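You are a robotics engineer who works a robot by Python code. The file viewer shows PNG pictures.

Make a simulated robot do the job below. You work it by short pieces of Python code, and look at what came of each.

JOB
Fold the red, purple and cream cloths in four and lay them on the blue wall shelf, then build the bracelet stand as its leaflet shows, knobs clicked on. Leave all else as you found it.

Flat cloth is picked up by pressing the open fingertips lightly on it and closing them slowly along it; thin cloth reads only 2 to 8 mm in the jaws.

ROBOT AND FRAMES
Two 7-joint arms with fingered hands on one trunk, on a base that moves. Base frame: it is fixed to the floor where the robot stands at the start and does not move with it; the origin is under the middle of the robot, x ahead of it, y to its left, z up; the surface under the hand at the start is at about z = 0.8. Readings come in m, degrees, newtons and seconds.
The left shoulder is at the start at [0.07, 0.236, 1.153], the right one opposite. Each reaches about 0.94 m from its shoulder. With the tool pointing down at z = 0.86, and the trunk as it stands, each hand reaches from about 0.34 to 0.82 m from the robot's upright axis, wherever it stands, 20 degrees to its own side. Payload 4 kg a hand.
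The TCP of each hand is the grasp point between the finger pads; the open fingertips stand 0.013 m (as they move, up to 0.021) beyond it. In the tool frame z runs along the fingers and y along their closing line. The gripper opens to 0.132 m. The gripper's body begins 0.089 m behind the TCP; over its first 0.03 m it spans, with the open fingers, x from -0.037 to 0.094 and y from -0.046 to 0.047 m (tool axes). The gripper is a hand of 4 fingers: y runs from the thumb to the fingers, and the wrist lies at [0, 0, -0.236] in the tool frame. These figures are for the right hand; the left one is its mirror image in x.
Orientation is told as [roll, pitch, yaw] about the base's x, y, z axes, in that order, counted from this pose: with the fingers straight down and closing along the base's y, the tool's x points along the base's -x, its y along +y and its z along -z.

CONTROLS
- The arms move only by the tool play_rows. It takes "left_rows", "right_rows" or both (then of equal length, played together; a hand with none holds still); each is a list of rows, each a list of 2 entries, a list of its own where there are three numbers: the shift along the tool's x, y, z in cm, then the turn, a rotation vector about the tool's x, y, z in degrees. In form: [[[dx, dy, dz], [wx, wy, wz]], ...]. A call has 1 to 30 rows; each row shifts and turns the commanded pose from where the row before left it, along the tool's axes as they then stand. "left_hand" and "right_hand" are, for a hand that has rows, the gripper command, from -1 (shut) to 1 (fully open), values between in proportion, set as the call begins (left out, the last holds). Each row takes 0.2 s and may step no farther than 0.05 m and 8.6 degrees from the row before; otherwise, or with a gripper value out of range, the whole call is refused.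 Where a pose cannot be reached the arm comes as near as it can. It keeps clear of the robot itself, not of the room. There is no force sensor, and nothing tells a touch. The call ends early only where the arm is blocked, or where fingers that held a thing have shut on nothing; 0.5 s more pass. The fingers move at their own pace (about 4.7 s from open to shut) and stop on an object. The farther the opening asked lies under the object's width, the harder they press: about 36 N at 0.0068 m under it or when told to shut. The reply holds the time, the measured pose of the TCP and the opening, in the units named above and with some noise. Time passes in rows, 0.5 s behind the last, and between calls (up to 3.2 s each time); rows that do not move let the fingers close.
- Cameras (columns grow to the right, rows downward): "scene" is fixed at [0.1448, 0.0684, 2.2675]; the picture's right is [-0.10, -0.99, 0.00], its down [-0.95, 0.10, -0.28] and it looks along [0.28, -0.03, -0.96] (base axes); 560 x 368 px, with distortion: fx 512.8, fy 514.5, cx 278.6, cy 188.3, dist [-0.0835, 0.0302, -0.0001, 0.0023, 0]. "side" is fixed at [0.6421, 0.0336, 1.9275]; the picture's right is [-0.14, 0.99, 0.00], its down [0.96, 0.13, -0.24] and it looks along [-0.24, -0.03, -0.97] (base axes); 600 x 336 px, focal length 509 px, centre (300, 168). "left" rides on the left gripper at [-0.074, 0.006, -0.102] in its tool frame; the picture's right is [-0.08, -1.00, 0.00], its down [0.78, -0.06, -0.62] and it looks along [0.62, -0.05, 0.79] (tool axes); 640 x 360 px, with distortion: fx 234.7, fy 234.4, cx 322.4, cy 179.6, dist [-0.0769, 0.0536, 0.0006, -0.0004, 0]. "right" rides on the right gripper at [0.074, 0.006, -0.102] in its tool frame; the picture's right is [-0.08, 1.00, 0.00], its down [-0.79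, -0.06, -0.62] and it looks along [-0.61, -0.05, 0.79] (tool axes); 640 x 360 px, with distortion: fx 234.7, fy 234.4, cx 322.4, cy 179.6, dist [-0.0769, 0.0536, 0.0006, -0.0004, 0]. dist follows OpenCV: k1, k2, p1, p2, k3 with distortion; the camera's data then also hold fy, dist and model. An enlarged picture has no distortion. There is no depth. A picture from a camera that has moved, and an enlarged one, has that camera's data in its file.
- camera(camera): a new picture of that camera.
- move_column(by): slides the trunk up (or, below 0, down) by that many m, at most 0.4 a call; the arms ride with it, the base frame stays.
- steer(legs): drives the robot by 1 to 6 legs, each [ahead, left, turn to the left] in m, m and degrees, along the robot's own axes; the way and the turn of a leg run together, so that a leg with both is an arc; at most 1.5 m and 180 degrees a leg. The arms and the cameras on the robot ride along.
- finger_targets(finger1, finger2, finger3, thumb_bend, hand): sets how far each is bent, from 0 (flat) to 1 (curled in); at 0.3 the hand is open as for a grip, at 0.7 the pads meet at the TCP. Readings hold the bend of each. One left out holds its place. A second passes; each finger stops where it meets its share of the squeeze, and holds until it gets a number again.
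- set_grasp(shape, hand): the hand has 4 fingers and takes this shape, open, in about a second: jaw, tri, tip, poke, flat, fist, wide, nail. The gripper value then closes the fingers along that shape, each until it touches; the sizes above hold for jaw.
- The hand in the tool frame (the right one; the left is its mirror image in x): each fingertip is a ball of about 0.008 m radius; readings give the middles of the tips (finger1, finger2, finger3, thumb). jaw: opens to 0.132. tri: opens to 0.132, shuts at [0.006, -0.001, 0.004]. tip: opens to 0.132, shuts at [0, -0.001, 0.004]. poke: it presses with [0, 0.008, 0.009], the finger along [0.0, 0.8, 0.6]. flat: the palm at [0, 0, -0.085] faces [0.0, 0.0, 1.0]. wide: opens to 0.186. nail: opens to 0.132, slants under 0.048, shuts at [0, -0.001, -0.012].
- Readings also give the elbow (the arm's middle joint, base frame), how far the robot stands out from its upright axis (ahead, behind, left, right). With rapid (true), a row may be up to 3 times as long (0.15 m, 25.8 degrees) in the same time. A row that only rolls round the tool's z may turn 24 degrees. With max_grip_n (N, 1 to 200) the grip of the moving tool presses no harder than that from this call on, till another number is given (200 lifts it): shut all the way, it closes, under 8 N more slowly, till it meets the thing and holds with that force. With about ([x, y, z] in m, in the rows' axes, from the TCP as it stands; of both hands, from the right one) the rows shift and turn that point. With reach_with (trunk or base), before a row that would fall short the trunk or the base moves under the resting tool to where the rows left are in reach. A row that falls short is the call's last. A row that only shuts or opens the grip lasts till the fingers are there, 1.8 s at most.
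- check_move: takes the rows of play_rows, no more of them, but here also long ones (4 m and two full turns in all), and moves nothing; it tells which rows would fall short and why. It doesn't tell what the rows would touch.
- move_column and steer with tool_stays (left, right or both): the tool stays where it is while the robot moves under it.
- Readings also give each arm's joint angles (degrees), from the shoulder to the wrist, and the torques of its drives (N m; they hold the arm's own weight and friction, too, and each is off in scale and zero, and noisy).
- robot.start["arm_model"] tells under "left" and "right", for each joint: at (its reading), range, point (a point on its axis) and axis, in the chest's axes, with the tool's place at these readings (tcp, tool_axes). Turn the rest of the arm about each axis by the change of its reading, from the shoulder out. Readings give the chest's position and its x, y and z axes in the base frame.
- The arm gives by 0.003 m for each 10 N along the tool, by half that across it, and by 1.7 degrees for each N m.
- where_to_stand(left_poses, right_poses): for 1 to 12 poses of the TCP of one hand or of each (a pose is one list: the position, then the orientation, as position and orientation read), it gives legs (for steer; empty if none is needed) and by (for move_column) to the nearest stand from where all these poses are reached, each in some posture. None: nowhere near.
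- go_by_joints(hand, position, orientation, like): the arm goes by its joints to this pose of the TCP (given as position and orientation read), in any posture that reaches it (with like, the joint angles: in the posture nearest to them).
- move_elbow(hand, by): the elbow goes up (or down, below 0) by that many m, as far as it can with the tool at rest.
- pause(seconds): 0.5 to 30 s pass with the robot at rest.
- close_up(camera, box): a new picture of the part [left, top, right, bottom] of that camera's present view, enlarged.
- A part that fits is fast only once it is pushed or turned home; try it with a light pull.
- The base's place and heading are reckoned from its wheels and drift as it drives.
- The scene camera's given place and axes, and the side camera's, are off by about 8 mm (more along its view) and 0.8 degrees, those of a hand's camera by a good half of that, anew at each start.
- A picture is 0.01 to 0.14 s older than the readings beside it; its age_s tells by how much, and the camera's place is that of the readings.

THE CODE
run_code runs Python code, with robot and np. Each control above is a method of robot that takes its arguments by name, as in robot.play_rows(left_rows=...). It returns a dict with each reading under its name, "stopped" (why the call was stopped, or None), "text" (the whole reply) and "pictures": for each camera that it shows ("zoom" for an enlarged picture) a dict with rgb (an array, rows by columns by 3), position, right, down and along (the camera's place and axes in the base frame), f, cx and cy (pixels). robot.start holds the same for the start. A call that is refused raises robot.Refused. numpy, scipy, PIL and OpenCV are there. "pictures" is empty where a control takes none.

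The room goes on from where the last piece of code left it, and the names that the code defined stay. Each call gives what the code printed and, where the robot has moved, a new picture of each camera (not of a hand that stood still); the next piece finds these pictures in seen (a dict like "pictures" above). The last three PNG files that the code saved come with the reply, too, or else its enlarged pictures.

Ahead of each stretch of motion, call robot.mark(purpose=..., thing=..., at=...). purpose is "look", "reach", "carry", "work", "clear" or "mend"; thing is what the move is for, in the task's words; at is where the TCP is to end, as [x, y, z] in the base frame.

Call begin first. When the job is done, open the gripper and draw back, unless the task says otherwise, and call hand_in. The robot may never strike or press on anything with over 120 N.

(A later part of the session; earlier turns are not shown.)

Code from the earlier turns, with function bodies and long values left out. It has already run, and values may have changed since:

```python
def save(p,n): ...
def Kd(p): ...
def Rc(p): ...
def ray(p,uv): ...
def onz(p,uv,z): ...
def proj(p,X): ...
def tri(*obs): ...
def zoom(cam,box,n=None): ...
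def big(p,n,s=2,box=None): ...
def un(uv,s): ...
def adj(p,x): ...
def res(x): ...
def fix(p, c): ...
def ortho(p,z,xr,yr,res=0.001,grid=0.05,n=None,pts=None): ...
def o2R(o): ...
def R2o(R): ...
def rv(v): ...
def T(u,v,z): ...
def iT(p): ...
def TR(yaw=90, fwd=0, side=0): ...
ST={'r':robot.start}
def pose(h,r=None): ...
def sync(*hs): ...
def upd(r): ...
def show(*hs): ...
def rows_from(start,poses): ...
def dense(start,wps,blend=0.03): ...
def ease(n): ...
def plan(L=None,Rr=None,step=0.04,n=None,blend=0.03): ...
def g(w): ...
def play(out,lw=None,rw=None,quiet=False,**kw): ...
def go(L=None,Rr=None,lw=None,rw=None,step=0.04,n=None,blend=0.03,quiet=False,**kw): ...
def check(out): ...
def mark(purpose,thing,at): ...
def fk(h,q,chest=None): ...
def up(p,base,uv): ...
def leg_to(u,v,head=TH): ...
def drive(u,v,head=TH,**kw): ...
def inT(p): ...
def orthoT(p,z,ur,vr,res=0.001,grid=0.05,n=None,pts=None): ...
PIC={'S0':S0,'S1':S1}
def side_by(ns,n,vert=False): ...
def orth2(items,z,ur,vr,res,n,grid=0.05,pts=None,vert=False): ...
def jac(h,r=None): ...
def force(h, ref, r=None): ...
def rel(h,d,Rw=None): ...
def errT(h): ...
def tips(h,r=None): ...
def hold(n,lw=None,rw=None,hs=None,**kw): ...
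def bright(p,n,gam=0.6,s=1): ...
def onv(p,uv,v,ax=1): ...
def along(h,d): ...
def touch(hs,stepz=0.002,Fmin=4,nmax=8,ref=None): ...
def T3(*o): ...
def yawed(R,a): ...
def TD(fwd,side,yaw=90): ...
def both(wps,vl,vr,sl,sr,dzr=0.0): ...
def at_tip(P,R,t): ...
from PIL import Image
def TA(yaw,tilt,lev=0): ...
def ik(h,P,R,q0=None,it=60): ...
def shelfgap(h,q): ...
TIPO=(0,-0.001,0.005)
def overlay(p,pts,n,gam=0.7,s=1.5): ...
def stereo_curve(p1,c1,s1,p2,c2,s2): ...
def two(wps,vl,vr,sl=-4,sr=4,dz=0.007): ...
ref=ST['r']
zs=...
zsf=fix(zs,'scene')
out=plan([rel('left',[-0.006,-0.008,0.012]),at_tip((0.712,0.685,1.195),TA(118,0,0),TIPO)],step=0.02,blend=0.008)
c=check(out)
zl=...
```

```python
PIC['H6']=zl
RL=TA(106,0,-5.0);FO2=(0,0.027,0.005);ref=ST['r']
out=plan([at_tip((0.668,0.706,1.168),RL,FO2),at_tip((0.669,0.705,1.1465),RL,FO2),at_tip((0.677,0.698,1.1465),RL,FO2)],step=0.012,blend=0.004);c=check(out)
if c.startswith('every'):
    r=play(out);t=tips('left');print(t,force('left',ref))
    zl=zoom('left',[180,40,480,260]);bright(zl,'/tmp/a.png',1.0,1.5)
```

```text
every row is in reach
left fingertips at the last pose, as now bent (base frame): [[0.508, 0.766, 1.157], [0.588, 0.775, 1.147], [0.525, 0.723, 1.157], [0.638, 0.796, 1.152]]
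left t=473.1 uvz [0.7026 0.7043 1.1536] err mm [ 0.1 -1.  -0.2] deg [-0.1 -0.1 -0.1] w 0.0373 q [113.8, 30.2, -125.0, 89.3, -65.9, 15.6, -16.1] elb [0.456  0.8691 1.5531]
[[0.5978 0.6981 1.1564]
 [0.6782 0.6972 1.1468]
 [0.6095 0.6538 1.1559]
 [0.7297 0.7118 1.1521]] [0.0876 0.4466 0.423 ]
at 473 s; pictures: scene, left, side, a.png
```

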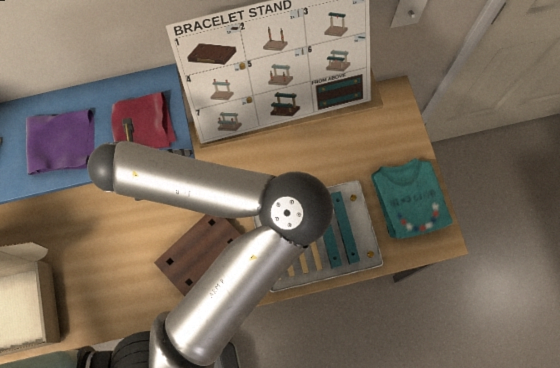

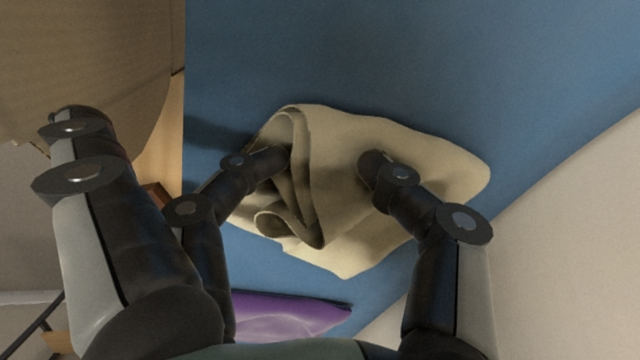

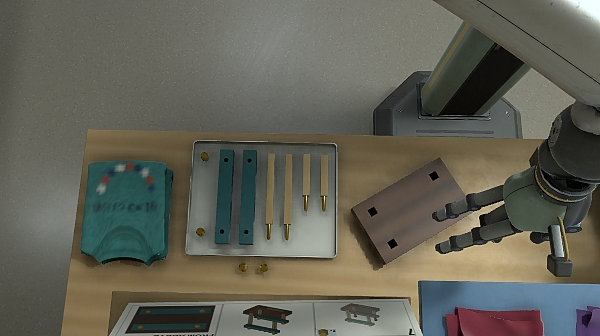

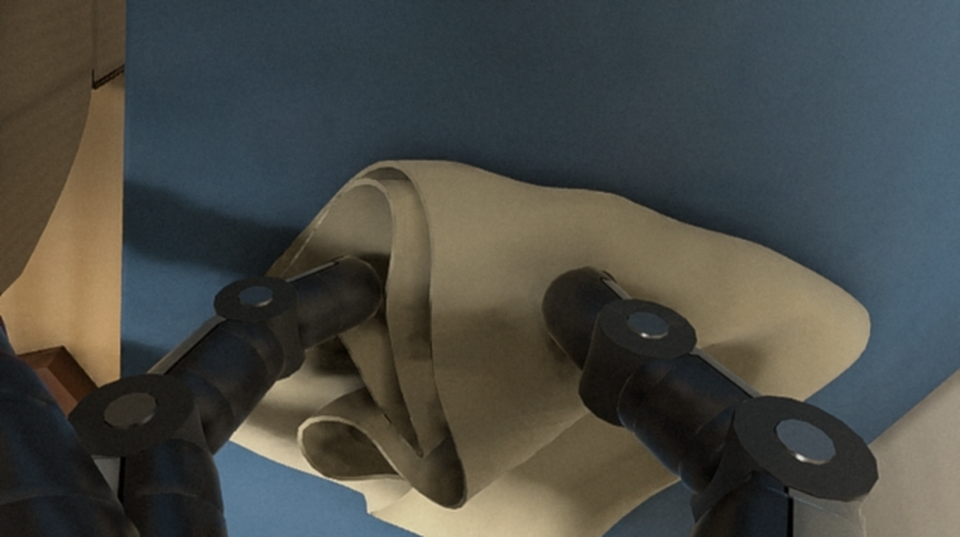

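```python
show()
print(tips('left'))
p=robot.camera(camera='left')['pictures']['left']
bright(p,'l.png',0.8,2)
```

```text
left t=473.1 uvz [0.7026 0.7043 1.1536] err mm [ 0.1 -1.  -0.2] deg [-0.1 -0.1 -0.1] w 0.0373 q [113.8, 30.2, -125.0, 89.3, -65.9, 15.6, -16.1] elb [0.456  0.8691 1.5531]
right t=473.1 uvz [0.5635 0.2347 1.2498] err mm [-0.3 -0.9  0. ] deg [0. 0. 0.] w 0.0367 q [137.6, 54.5, -125.4, 131.4, -67.9, 8.4, -106.1] elb [ 0.3197 -0.0223  1.596 ]
[[0.5978 0.6981 1.1564]
 [0.6782 0.6972 1.1468]
 [0.6095 0.6538 1.1559]
 [0.7297 0.7118 1.1521]]
at 473 s; pictures: l.png
```

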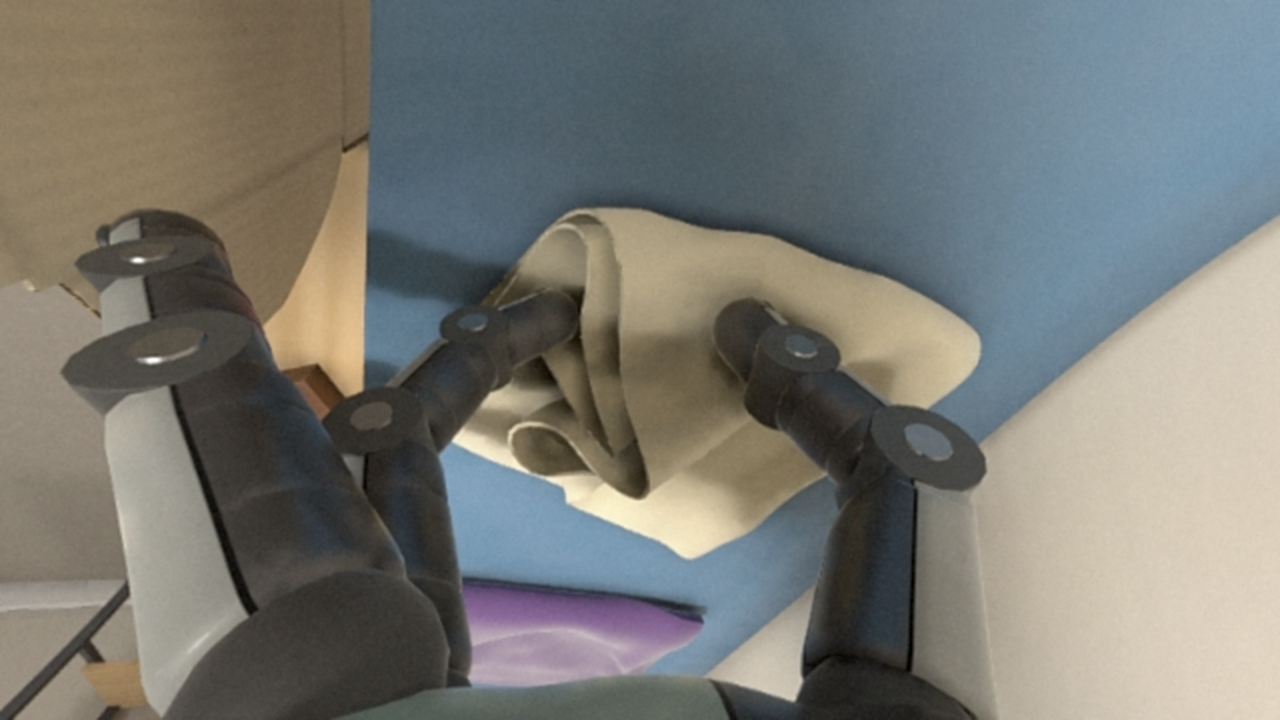

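```python
mark('mend','cream cloth',[0.7026,0.7043,1.1536])
hold(9,lw=0)
show()
print(tips('left'))
p=robot.camera(camera='left')['pictures']['left']
bright(p,'l.png',0.8,2)
z=zoom('left',[200,80,500,300],'z.png')
```

```text
left t=476.8 uvz [0.7026 0.7045 1.1535] err mm [ 0.2 -0.8 -0.3] deg [-0.1 -0.1  0. ] w 0.0019 q [113.7, 30.2, -125.1, 89.3, -65.9, 15.6, -16.2] elb [0.456  0.8691 1.5531]
left t=476.8 uvz [0.7026 0.7045 1.1535] err mm [ 0.2 -0.8 -0.3] deg [-0.1 -0.1  0. ] w 0.0019 q [113.7, 30.2, -125.1, 89.3, -65.9, 15.6, -16.2] elb [0.456  0.8691 1.5531]
right t=476.8 uvz [0.5636 0.2349 1.2498] err mm [-0.2 -0.7  0. ] deg [0. 0. 0.] w 0.0367 q [137.6, 54.5, -125.4, 131.4, -67.9, 8.4, -106.1] elb [ 0.3197 -0.0223  1.596 ]
[[0.6226 0.7061 1.142 ]
 [0.6956 0.7023 1.148 ]
 [0.6333 0.6607 1.1441]
 [0.7118 0.7076 1.1523]]
at 477 s; pictures: scene, left, side, l.png, z.png
```

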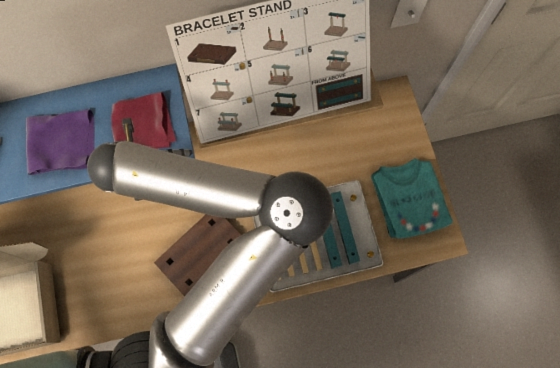

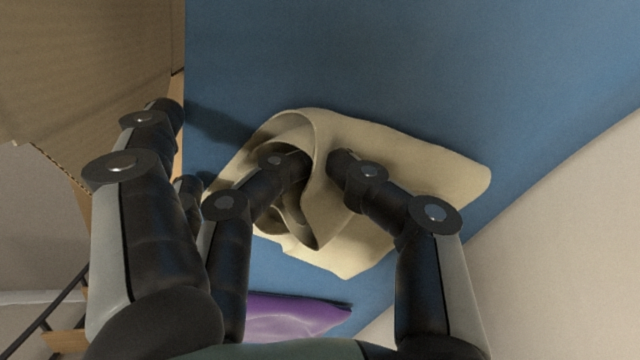

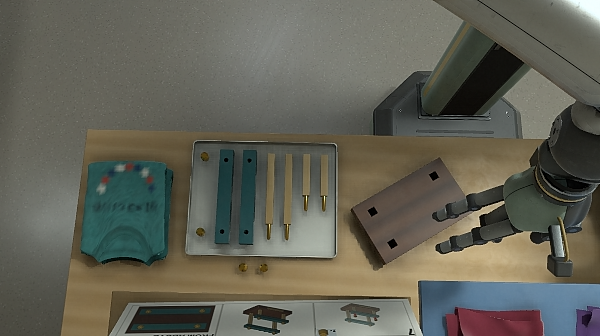

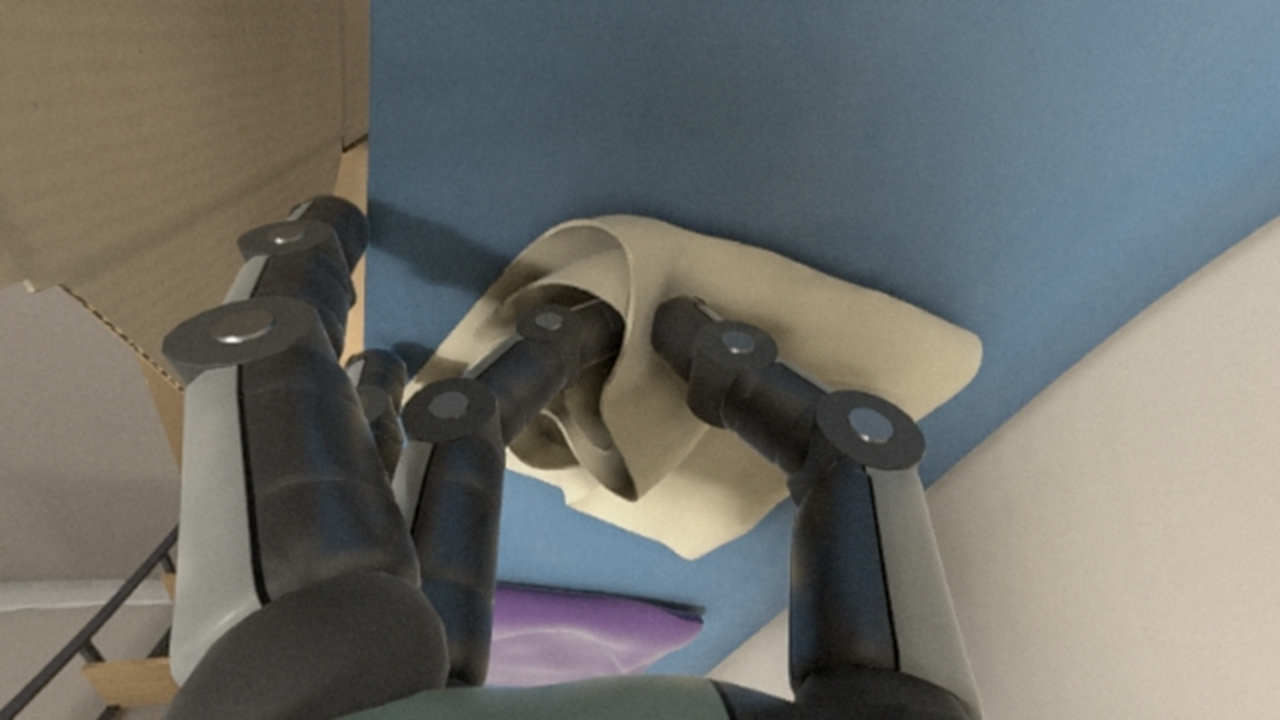

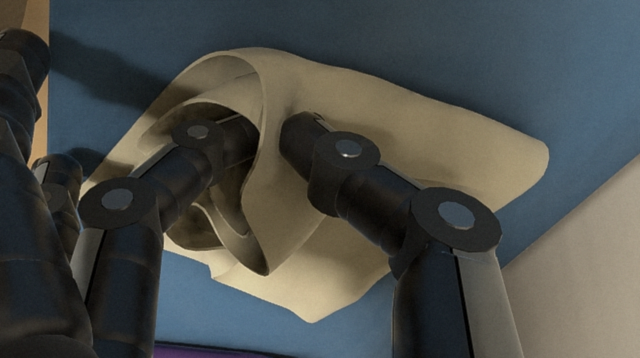

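```python
mark('mend','cream cloth',[0.70,0.725,1.195])
go([(np.array([0.700,0.722,1.195]),TA(108,0,0))],step=0.015)
show()
z=zoom('left',[170,80,500,330],'z.png')
```

```text
left t=479.8 uvz [0.7827 0.6303 1.1946] err mm [-0.  -1.  -0.4] deg [-0.  -0.1  0. ] w 0.0019 q [109.4, 5.9, -129.6, 50.1, -72.5, 38.3, -28.0] elb [0.4964 0.7281 1.54  ]
left t=479.8 uvz [0.7827 0.6303 1.1946] err mm [-0.  -1.  -0.4] deg [-0.  -0.1  0. ] w 0.0019 q [109.4, 5.9, -129.6, 50.1, -72.5, 38.3, -28.0] elb [0.4964 0.7281 1.54  ]
right t=479.8 uvz [0.5637 0.234  1.2496] err mm [-0.1 -1.5 -0.2] deg [ 0.  -0.  -0.1] w 0.0367 q [137.6, 54.6, -125.4, 131.4, -67.9, 8.4, -106.1] elb [ 0.3188 -0.022   1.5959]
at 480 s; pictures: scene, left, side, z.png
```

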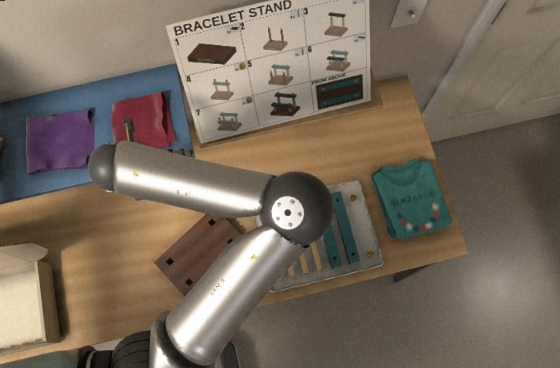

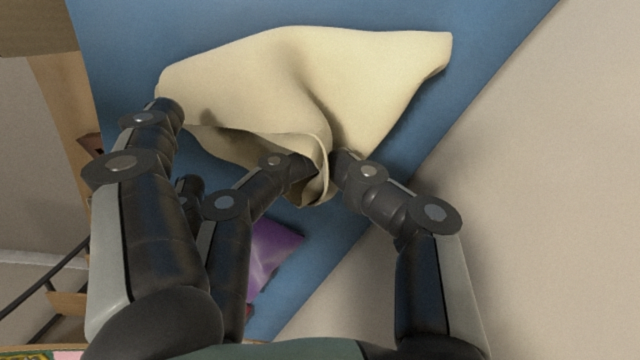

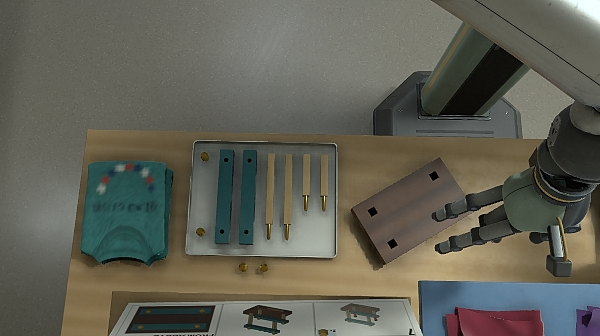

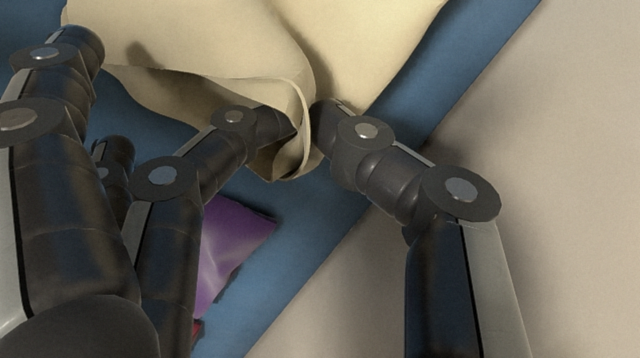

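```python
import inspect
p=robot.camera(camera='left')['pictures']['left']
PIC['M1']=p
bright(p,'l.png',0.8,2)
z=zoom('left',[140,10,480,230],'z.png')
```

```text
at 480 s; pictures: l.png, z.png
```

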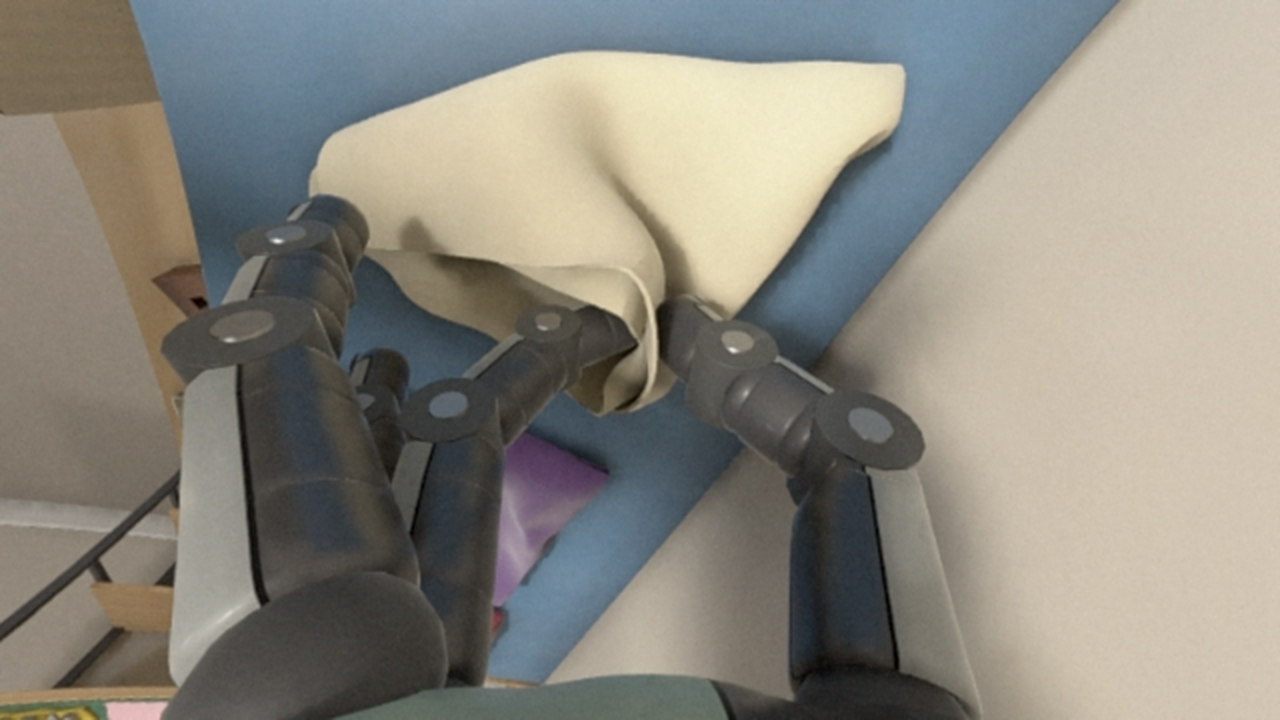

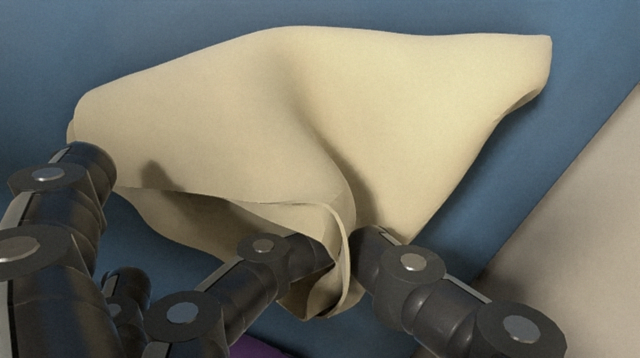

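```python
p=PIC['M1']
for nm,uv,zz in [('nl',(328,138),1.137),('nl2',(312,190),1.135),('mid',(590,52),1.145),('fl',(902,66),1.135),('fl2',(890,135),1.133),('far',(745,305),1.133),('low',(410,300),1.132),('low2',(500,340),1.132),('low3',(600,415),1.132),('low3b',(600,415),1.16),('edge',(380,250),1.14),('purple',(608,472),1.132),('wall',(1115,2),1.13),('wall',(840,330),1.13),('front',(133,2),1.13),('front',(198,250),1.13)]:
    print(nm,np.round(iT(onz(p,un(uv,2),zz)),3))
orth2([p],1.135,(0.6,0.9),(0.5,0.85),0.0005,'o.png',0.05)
```

```text
nl [0.673 0.628 1.137]
nl2 [0.667 0.607 1.135]
mid [0.745 0.683 1.145]
fl [0.832 0.715 1.135]
fl2 [0.842 0.698 1.133]
far [0.831 0.622 1.133]
low [0.703 0.572 1.132]
low2 [0.742 0.566 1.132]
low3 [0.797 0.539 1.132]
low3b [0.79  0.566 1.16 ]
edge [0.693 0.596 1.14 ]
purple [0.815 0.499 1.132]
wall [0.878 0.747 1.13 ]
wall [0.877 0.626 1.13 ]
front [0.625 0.641 1.13 ]
front [0.623 0.562 1.13 ]
at 480 s; pictures: o.png
```

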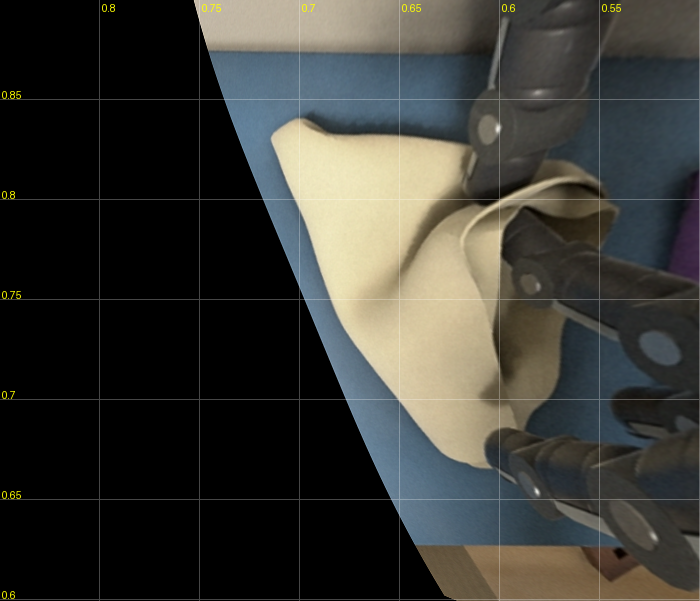

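```python
P=(0.742,0.672,1.24)
mark('mend','cream cloth',T(*P))
o=plan([(T(*P),TA(106,0,0))],step=0.02)
print(check(o))
play(o)
p=robot.camera(camera='left')['pictures']['left']
PIC['M2']=p
z=zoom('left',[140,60,500,330],'z.png')
```

```text
every row is in reach
left fingertips at the last pose, as now bent (base frame): [[0.574, 0.747, 1.236], [0.647, 0.754, 1.235], [0.592, 0.705, 1.236], [0.664, 0.761, 1.238]]
every row is in reach
left fingertips at the last pose, as now bent (base frame): [[0.574, 0.747, 1.236], [0.647, 0.754, 1.235], [0.592, 0.705, 1.236], [0.664, 0.761, 1.238]]
left t=481.4 uvz [0.7417 0.6711 1.2399] err mm [-0.3 -0.9 -0.1] deg [ 0.2 -0.2  0.3] w 0.0019 q [117.4, 17.8, -124.8, 68.3, -75.7, 33.0, -26.5] elb [0.4706 0.7987 1.5839]
at 482 s; pictures: scene, left, side, z.png
```

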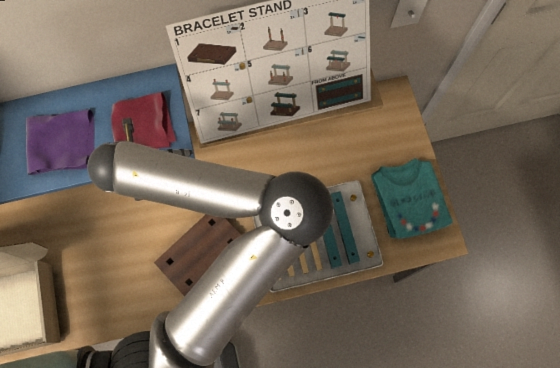

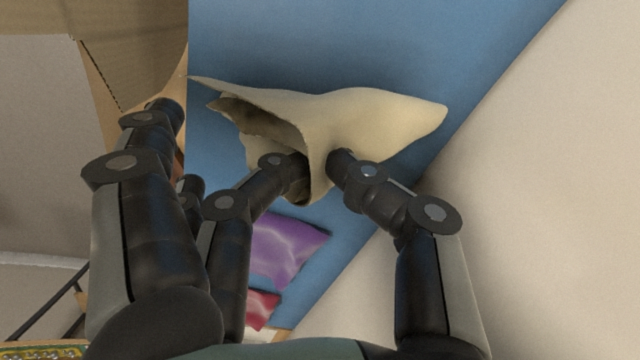

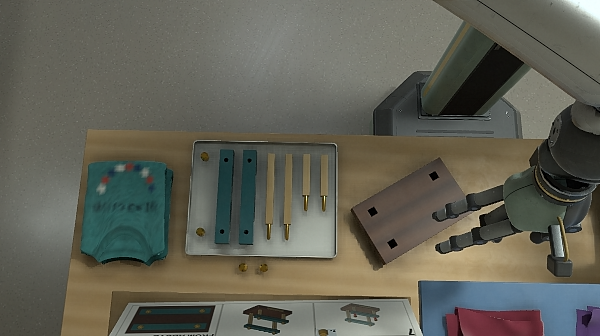

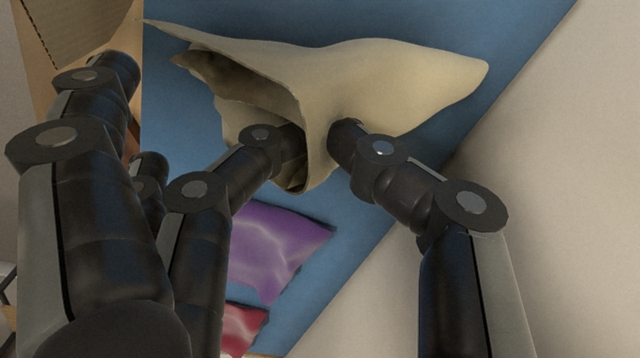

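```python
z=zoom('left',[175,60,345,215]); bright(z,'z1.png',0.6,1.6)
z2=zoom('scene',[0,90,120,200]); bright(z2,'z2.png',0.7,1.2)
p=PIC['M2']
for nm,uv,zz in [('A1',(187,76),1.14),('A1',(187,76),1.16),('A2',(207,105),1.135),('C',(447,108),1.135),('C',(447,108),1.16),('bulge',(360,88),1.16),('low',(245,150),1.132),('low2',(252,175),1.132),('far',(385,158),1.132)]:
    print(nm,np.round(iT(onz(p,uv,zz)),3))
```

```text
A1 [0.629 0.656 1.14 ]
A1 [0.637 0.664 1.16 ]
A2 [0.645 0.633 1.135]
C [0.851 0.709 1.135]
C [0.835 0.713 1.16 ]
bulge [0.762 0.701 1.16 ]
low [0.685 0.596 1.132]
low2 [0.698 0.566 1.132]
far [0.826 0.638 1.132]
at 482 s; pictures: z1.png, z2.png
```

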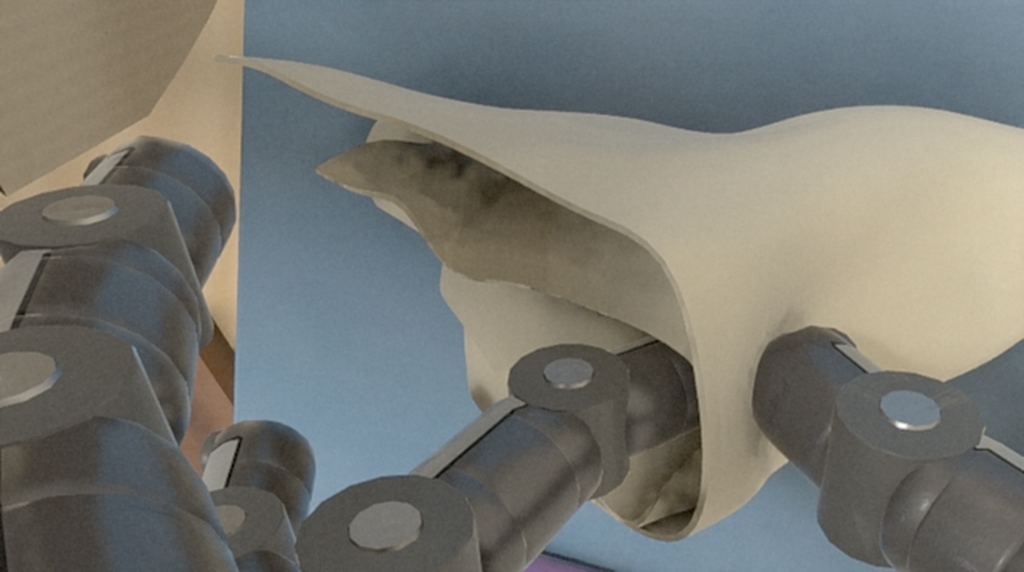

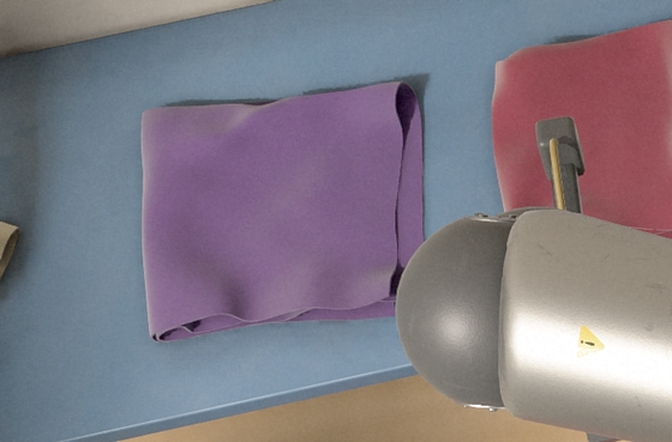

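```python
P=(0.70,0.45,1.225)
for Rr in [TR(100,10,20),TR(90,10,20),TR(110,10,25)]:
    o=plan(None,[(T(0.62,0.33,1.26),TR(145,14,10)),(T(*P),Rr)],step=0.04)
    print(len(o['right']),check(o)[:300])
    q=ik('right',T(*P),Rr); print(q)
```

```text
every row is in reach
right fingertips at the last pose, as now bent (base frame): [[0.547, 0.483, 1.206], [0.616, 0.527, 1.214], [0.535, 0.525, 1.22], [0.667, 0.538, 1.228]]
15 every row is in reach
right fingertips at the last pose, as now bent (base frame): [[0.547, 0.483, 1.206], [0.616, 0.527, 1.214], [0.535, 0.525, 1.22], [0.667, 0.538, 1.228]]
(array([ 111.5494,   25.6618, -109.4004,   93.2641,  -55.9814,   16.2015,  -25.5432]), np.float64(1.9233525034760497e-06))
every row is in reach
right fingertips at the last pose, as now bent (base frame): [[0.54, 0.499, 1.211], [0.616, 0.531, 1.215], [0.536, 0.542, 1.226], [0.668, 0.534, 1.226]]
16 every row is in reach
right fingertips at the last pose, as now bent (base frame): [[0.54, 0.499, 1.211], [0.616, 0.531, 1.215], [0.536, 0.542, 1.226], [0.668, 0.534, 1.226]]
(array([ 110.9216,   25.8233, -108.4303,   93.1225,  -56.8239,   15.8067,  -15.9548]), np.float64(2.2349499322848233e-08))
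every row is in reach
right fingertips at the last pose, as now bent (base frame): [[0.557, 0.47, 1.197], [0.618, 0.524, 1.213], [0.538, 0.509, 1.213], [0.666, 0.542, 1.23]]
14 every row is in reach
right fingertips at the last pose, as now bent (base frame): [[0.557, 0.47, 1.197], [0.618, 0.524, 1.213], [0.538, 0.509, 1.213], [0.666, 0.542, 1.23]]
(array([ 110.4913,   29.2766, -109.5063,   95.0859,  -51.2696,   16.5692,  -35.6655]), np.float64(1.6234463567358584e-07))
at 482 s; pictures: scene, side
```

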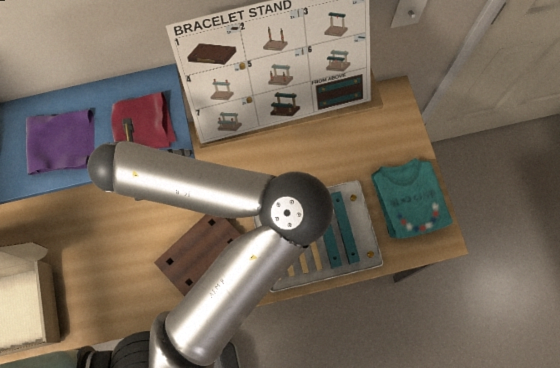

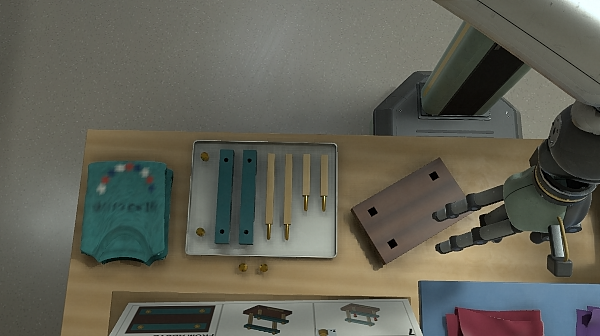

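```python
P=(0.72,0.455,1.235)
mark('mend','cream cloth',T(*P))
go(None,[(T(0.62,0.33,1.26),TR(140,14,10)),(T(*P),TR(90,10,20))],rw=0.09,step=0.04)
p=robot.camera(camera='right')['pictures']['right'];PIC['M3']=p
z=zoom('right',[200,100,460,290]); bright(z,'z1.png',0.7,1.8)
```

```text
right t=486.2 uvz [0.7205 0.454  1.2349] err mm [ 0.5 -1.  -0.1] deg [-0.2  0.2 -0. ] w 0.0867 q [111.2, 23.4, -108.3, 87.5, -57.9, 18.4, -18.4] elb [0.4688 0.135  1.554 ]
at 486 s; pictures: scene, right, side, z1.png
```

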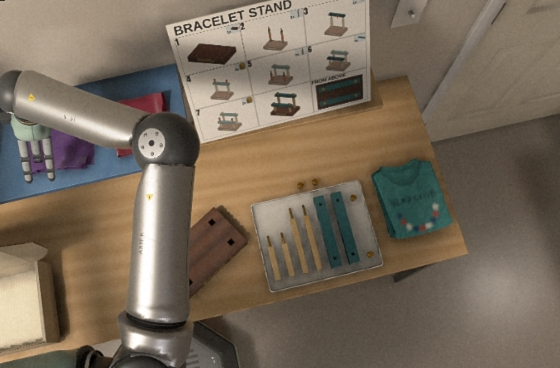

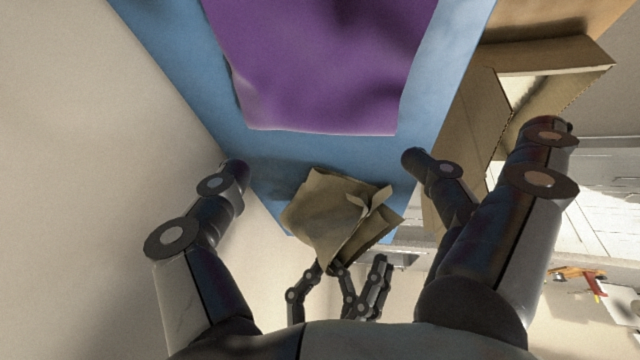

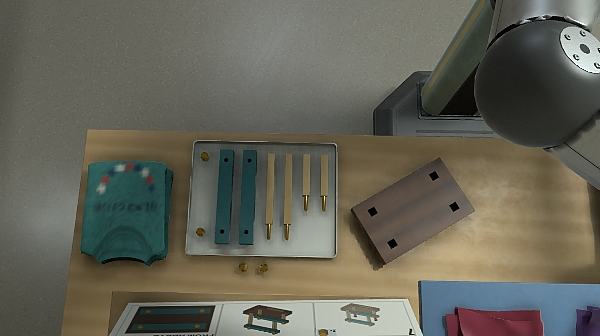

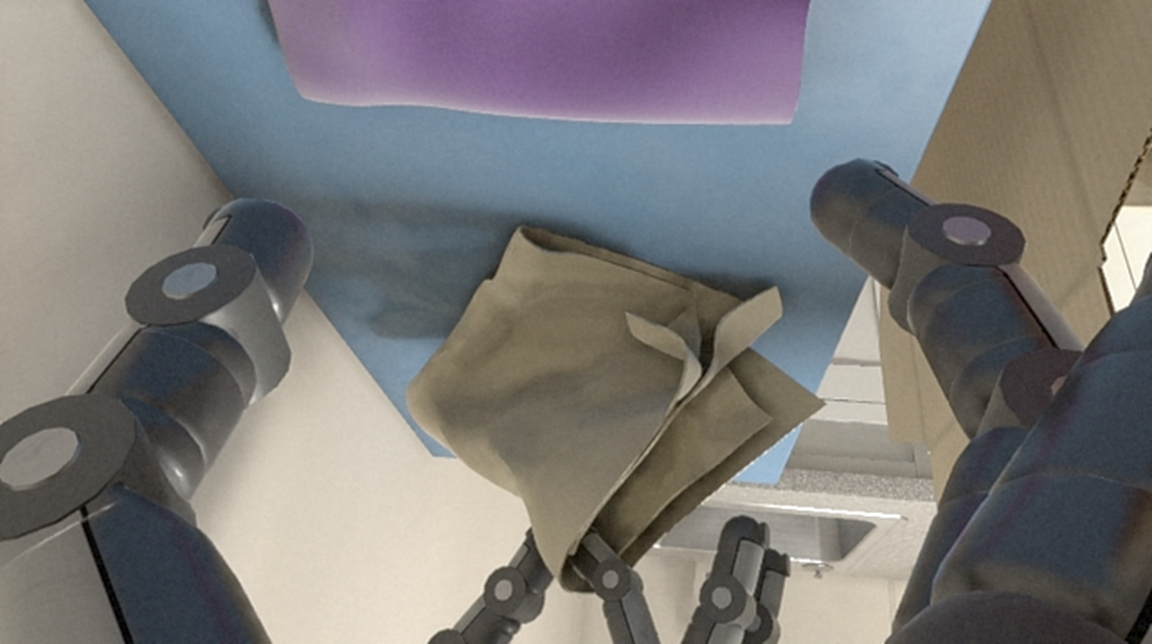

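```python
z=zoom('right',[270,150,420,290]); PIC['M3z']=z
im=(255*(z['rgb']/255.)**0.6).astype('u1')[::-1,::-1]
Image.fromarray(im).resize((im.shape[1]*2,im.shape[0]*2),Image.LANCZOS).save('z1.png'); print(im.shape)
z=zoom('right',[330,170,400,225]); PIC['M3zz']=z
im=(255*(z['rgb']/255.)**0.6).astype('u1')[::-1,::-1]
Image.fromarray(im).resize((im.shape[1]*2,im.shape[0]*2),Image.LANCZOS).save('z2.png'); print(im.shape)
```

```text
(358, 640, 3)
(358, 640, 3)
at 486 s; pictures: z1.png, z2.png
```

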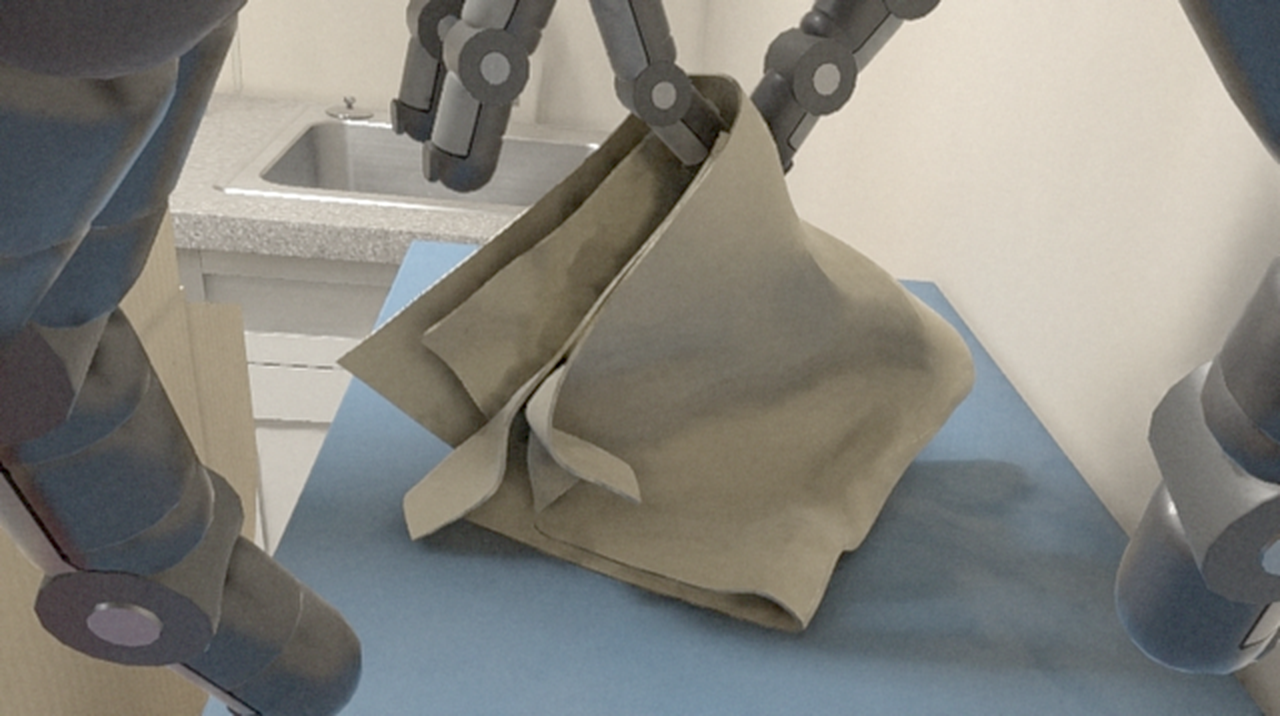

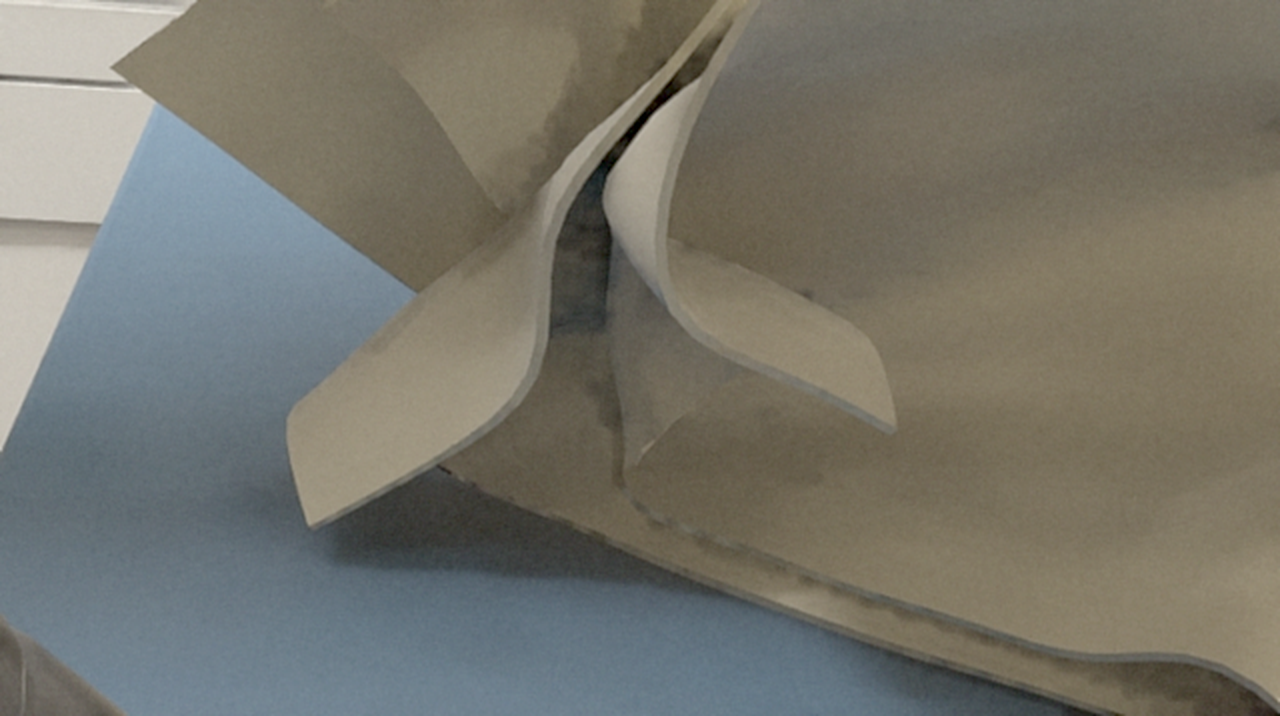

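```python
P=(0.745,0.668,1.28)
mark('mend','cream cloth',T(*P))
go([(T(*P),TA(106,0,0))],step=0.015)
def rview(box,n,g=0.6):
    z=zoom('right',box)
    im=(255*(z['rgb']/255.)**g).astype('u1')[::-1,::-1]
    Image.fromarray(im).resize((im.shape[1]*2,im.shape[0]*2),Image.LANCZOS).save(n); return z
PIC['M4z']=rview([270,150,420,310],'z1.png')
```

```text
left t=487.8 uvz [0.7446 0.6674 1.2802] err mm [-0.4 -0.6  0.2] deg [ 0.2 -0.2  0.3] w 0.0019 q [122.7, 14.4, -130.1, 66.4, -74.9, 40.4, -27.1] elb [0.4611 0.7795 1.6119]
at 488 s; pictures: scene, left, side, z1.png
```

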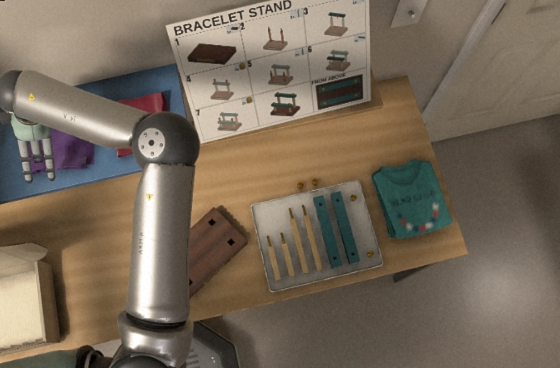

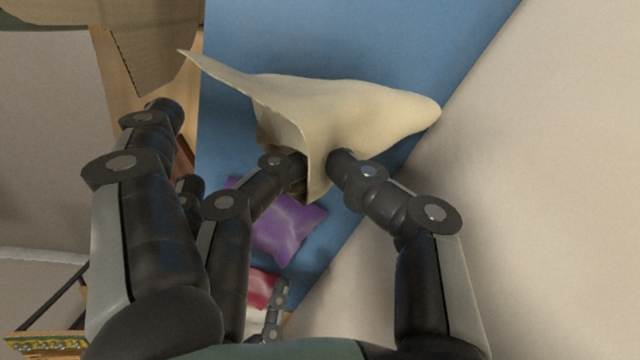

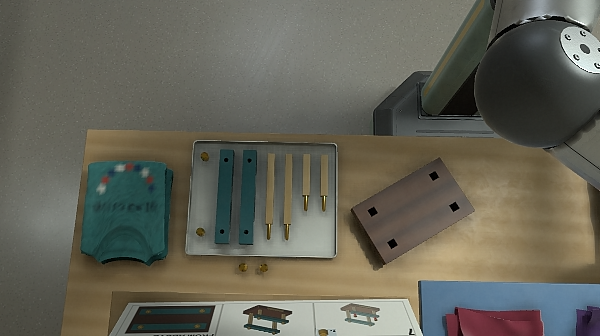

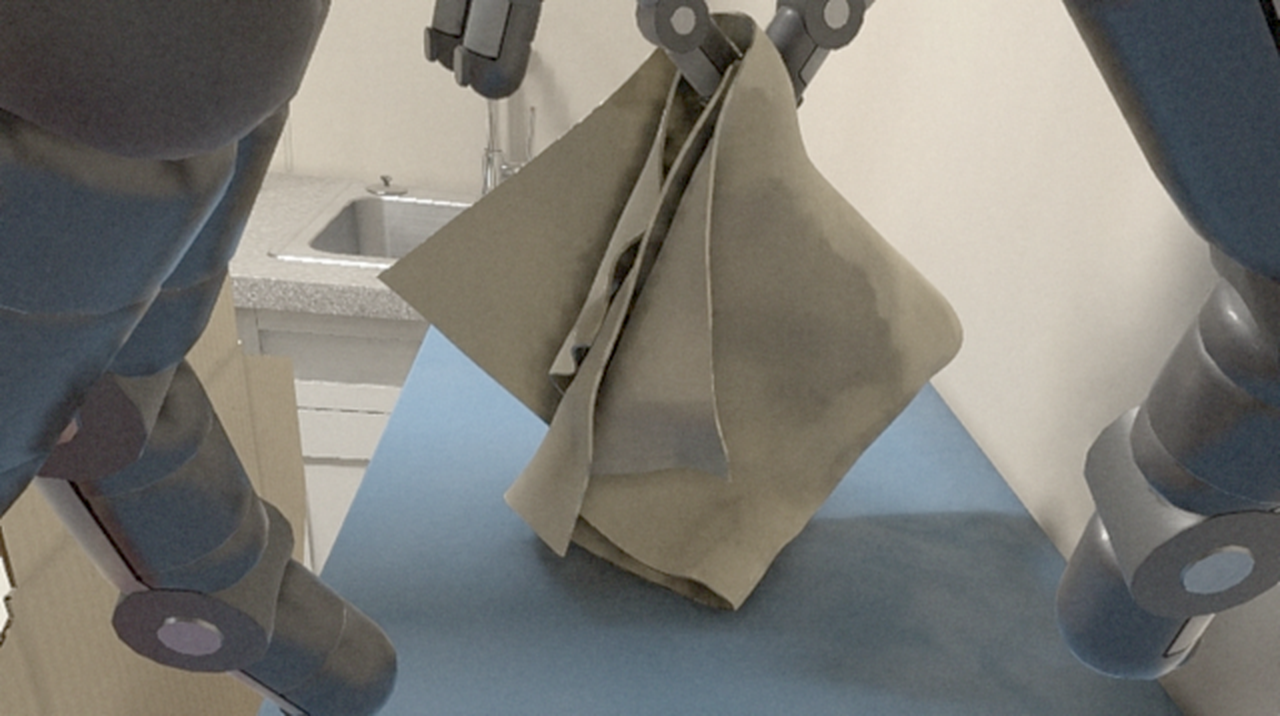

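```python
z=PIC['M4z']; H,W=z['rgb'].shape[:2]
def unr(uv,z): 
    H,W=z['rgb'].shape[:2]
    a=un(uv,2); return np.array([W-1-a[0],H-1-a[1]])
pin=np.array([0.7446,0.6674,1.277])
for nm,uv in [('pinch',(735,95)),('A1',(378,275)),('A2',(553,385)),('A3',(565,556)),('A3b',(506,496)),('A4',(728,480)),('A4root',(592,475)),('B',(738,610)),('C',(960,340))]:
    o,v=ray(z,unr(uv,z)); print(nm)
    for vv in (0.57,0.59,0.61,0.63,0.65,0.67,0.69,0.71):
        oo,dd=iT(o),iT(v); X=oo+dd*(vv-oo[1])/dd[1]
        print('   ',np.round(X,3),'d=%.3f'%np.linalg.norm(X-pin),end='')
    print()
pl=robot.camera(camera='left')['pictures']['left'];PIC['M4l']=pl
zl=zoom('left',[160,30,460,230]); bright(zl,'z1.png',0.6,2);PIC['M4lz']=zl
```

```text
pinch
    [0.728 0.57  1.281] d=0.099    [0.731 0.59  1.279] d=0.079    [0.734 0.61  1.277] d=0.058    [0.737 0.63  1.275] d=0.038    [0.74  0.65  1.273] d=0.018    [0.743 0.67  1.271] d=0.007    [0.745 0.69  1.269] d=0.024    [0.748 0.71  1.267] d=0.044
A1
    [0.66  0.57  1.239] d=0.135    [0.656 0.59  1.233] d=0.125    [0.653 0.61  1.227] d=0.119    [0.649 0.63  1.222] d=0.116    [0.646 0.65  1.216] d=0.117    [0.642 0.67  1.21 ] d=0.122    [0.639 0.69  1.204] d=0.130    [0.636 0.71  1.198] d=0.141
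A2
    [0.696 0.57  1.218] d=0.124    [0.695 0.59  1.211] d=0.113    [0.695 0.61  1.203] d=0.106    [0.695 0.63  1.195] d=0.103    [0.695 0.65  1.187] d=0.104    [0.695 0.67  1.18 ] d=0.109    [0.695 0.69  1.172] d=0.118    [0.695 0.71  1.164] d=0.130
A3
    [0.7   0.57  1.175] d=0.148    [0.7   0.59  1.163] d=0.145    [0.701 0.61  1.151] d=0.145    [0.701 0.63  1.14 ] d=0.149    [0.701 0.65  1.128] d=0.156    [0.702 0.67  1.116] d=0.167    [0.702 0.69  1.104] d=0.179    [0.702 0.71  1.093] d=0.194
A3b
    [0.686 0.57  1.19 ] d=0.143    [0.685 0.59  1.18 ] d=0.138    [0.684 0.61  1.17 ] d=0.136    [0.683 0.63  1.159] d=0.138    [0.682 0.65  1.149] d=0.144    [0.681 0.67  1.139] d=0.152    [0.68  0.69  1.128] d=0.164    [0.679 0.71  1.118] d=0.177
A4
    [0.738 0.57  1.198] d=0.126    [0.741 0.59  1.188] d=0.118    [0.745 0.61  1.179] d=0.114    [0.749 0.63  1.169] d=0.114    [0.752 0.65  1.16 ] d=0.119    [0.756 0.67  1.15 ] d=0.128    [0.76 0.69 1.14] d=0.139    [0.763 0.71  1.131] d=0.154
A4root
    [0.705 0.57  1.197] d=0.132    [0.706 0.59  1.187] d=0.125    [0.707 0.61  1.178] d=0.121    [0.708 0.63  1.168] d=0.121    [0.708 0.65  1.158] d=0.125    [0.709 0.67  1.149] d=0.133    [0.71  0.69  1.139] d=0.144    [0.711 0.71  1.129] d=0.157
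B
    [0.745 0.57  1.161] d=0.151    [0.749 0.59  1.148] d=0.150    [0.754 0.61  1.135] d=0.153    [0.758 0.63  1.122] d=0.160    [0.762 0.65  1.109] d=0.170    [0.767 0.67  1.096] d=0.182    [0.771 0.69  1.083] d=0.197    [0.776 0.71  1.07 ] d=0.213
C
    [0.786 0.57  1.237] d=0.113    [0.795 0.59  1.231] d=0.103    [0.803 0.61  1.225] d=0.097    [0.811 0.63  1.219] d=0.096    [0.819 0.65  1.213] d=0.100    [0.827 0.67  1.207] d=0.109    [0.835 0.69  1.201] d=0.121    [0.843 0.71  1.194] d=0.136
at 489 s; pictures: z1.png
```

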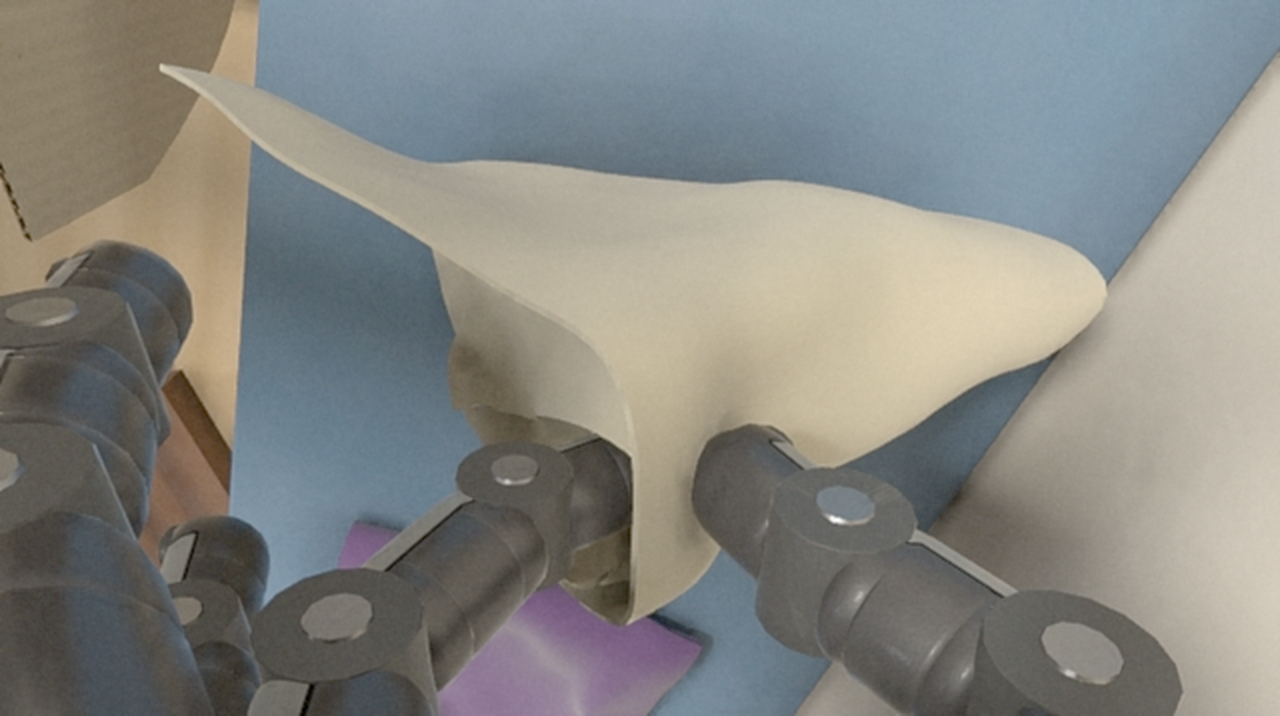

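```python
P=(0.752,0.735,1.25)
mark('mend','cream cloth',T(0.72,0.795,1.165))
o=plan([(T(0.752,0.705,1.272),TA(92,0,0)),(T(*P),TA(80,0,0))],step=0.02)
print(check(o)[:60],len(o['left']))
play(o)
PIC['M5z']=rview([270,150,420,290],'z1.png')
```

```text
every row is in reach
left fingertips at the last pose, as now bent (base frame): [[0.58, 0.847, 1.246], [0.649, 0.821, 1.245], [0.578, 0.801, 1.246], [0.667, 0.82, 1.248]]
every row is in reach
left fingertips at the last pose, as n 10
left t=491.0 uvz [0.7515 0.7346 1.2495] err mm [-0.5 -0.4 -0.5] deg [-0.1 -0.2 -0.1] w 0.0016 q [122.1, 19.9, -136.3, 67.6, -69.4, 40.2, -56.7] elb [0.4574 0.8142 1.6021]
at 491 s; pictures: scene, left, side, z1.png
```

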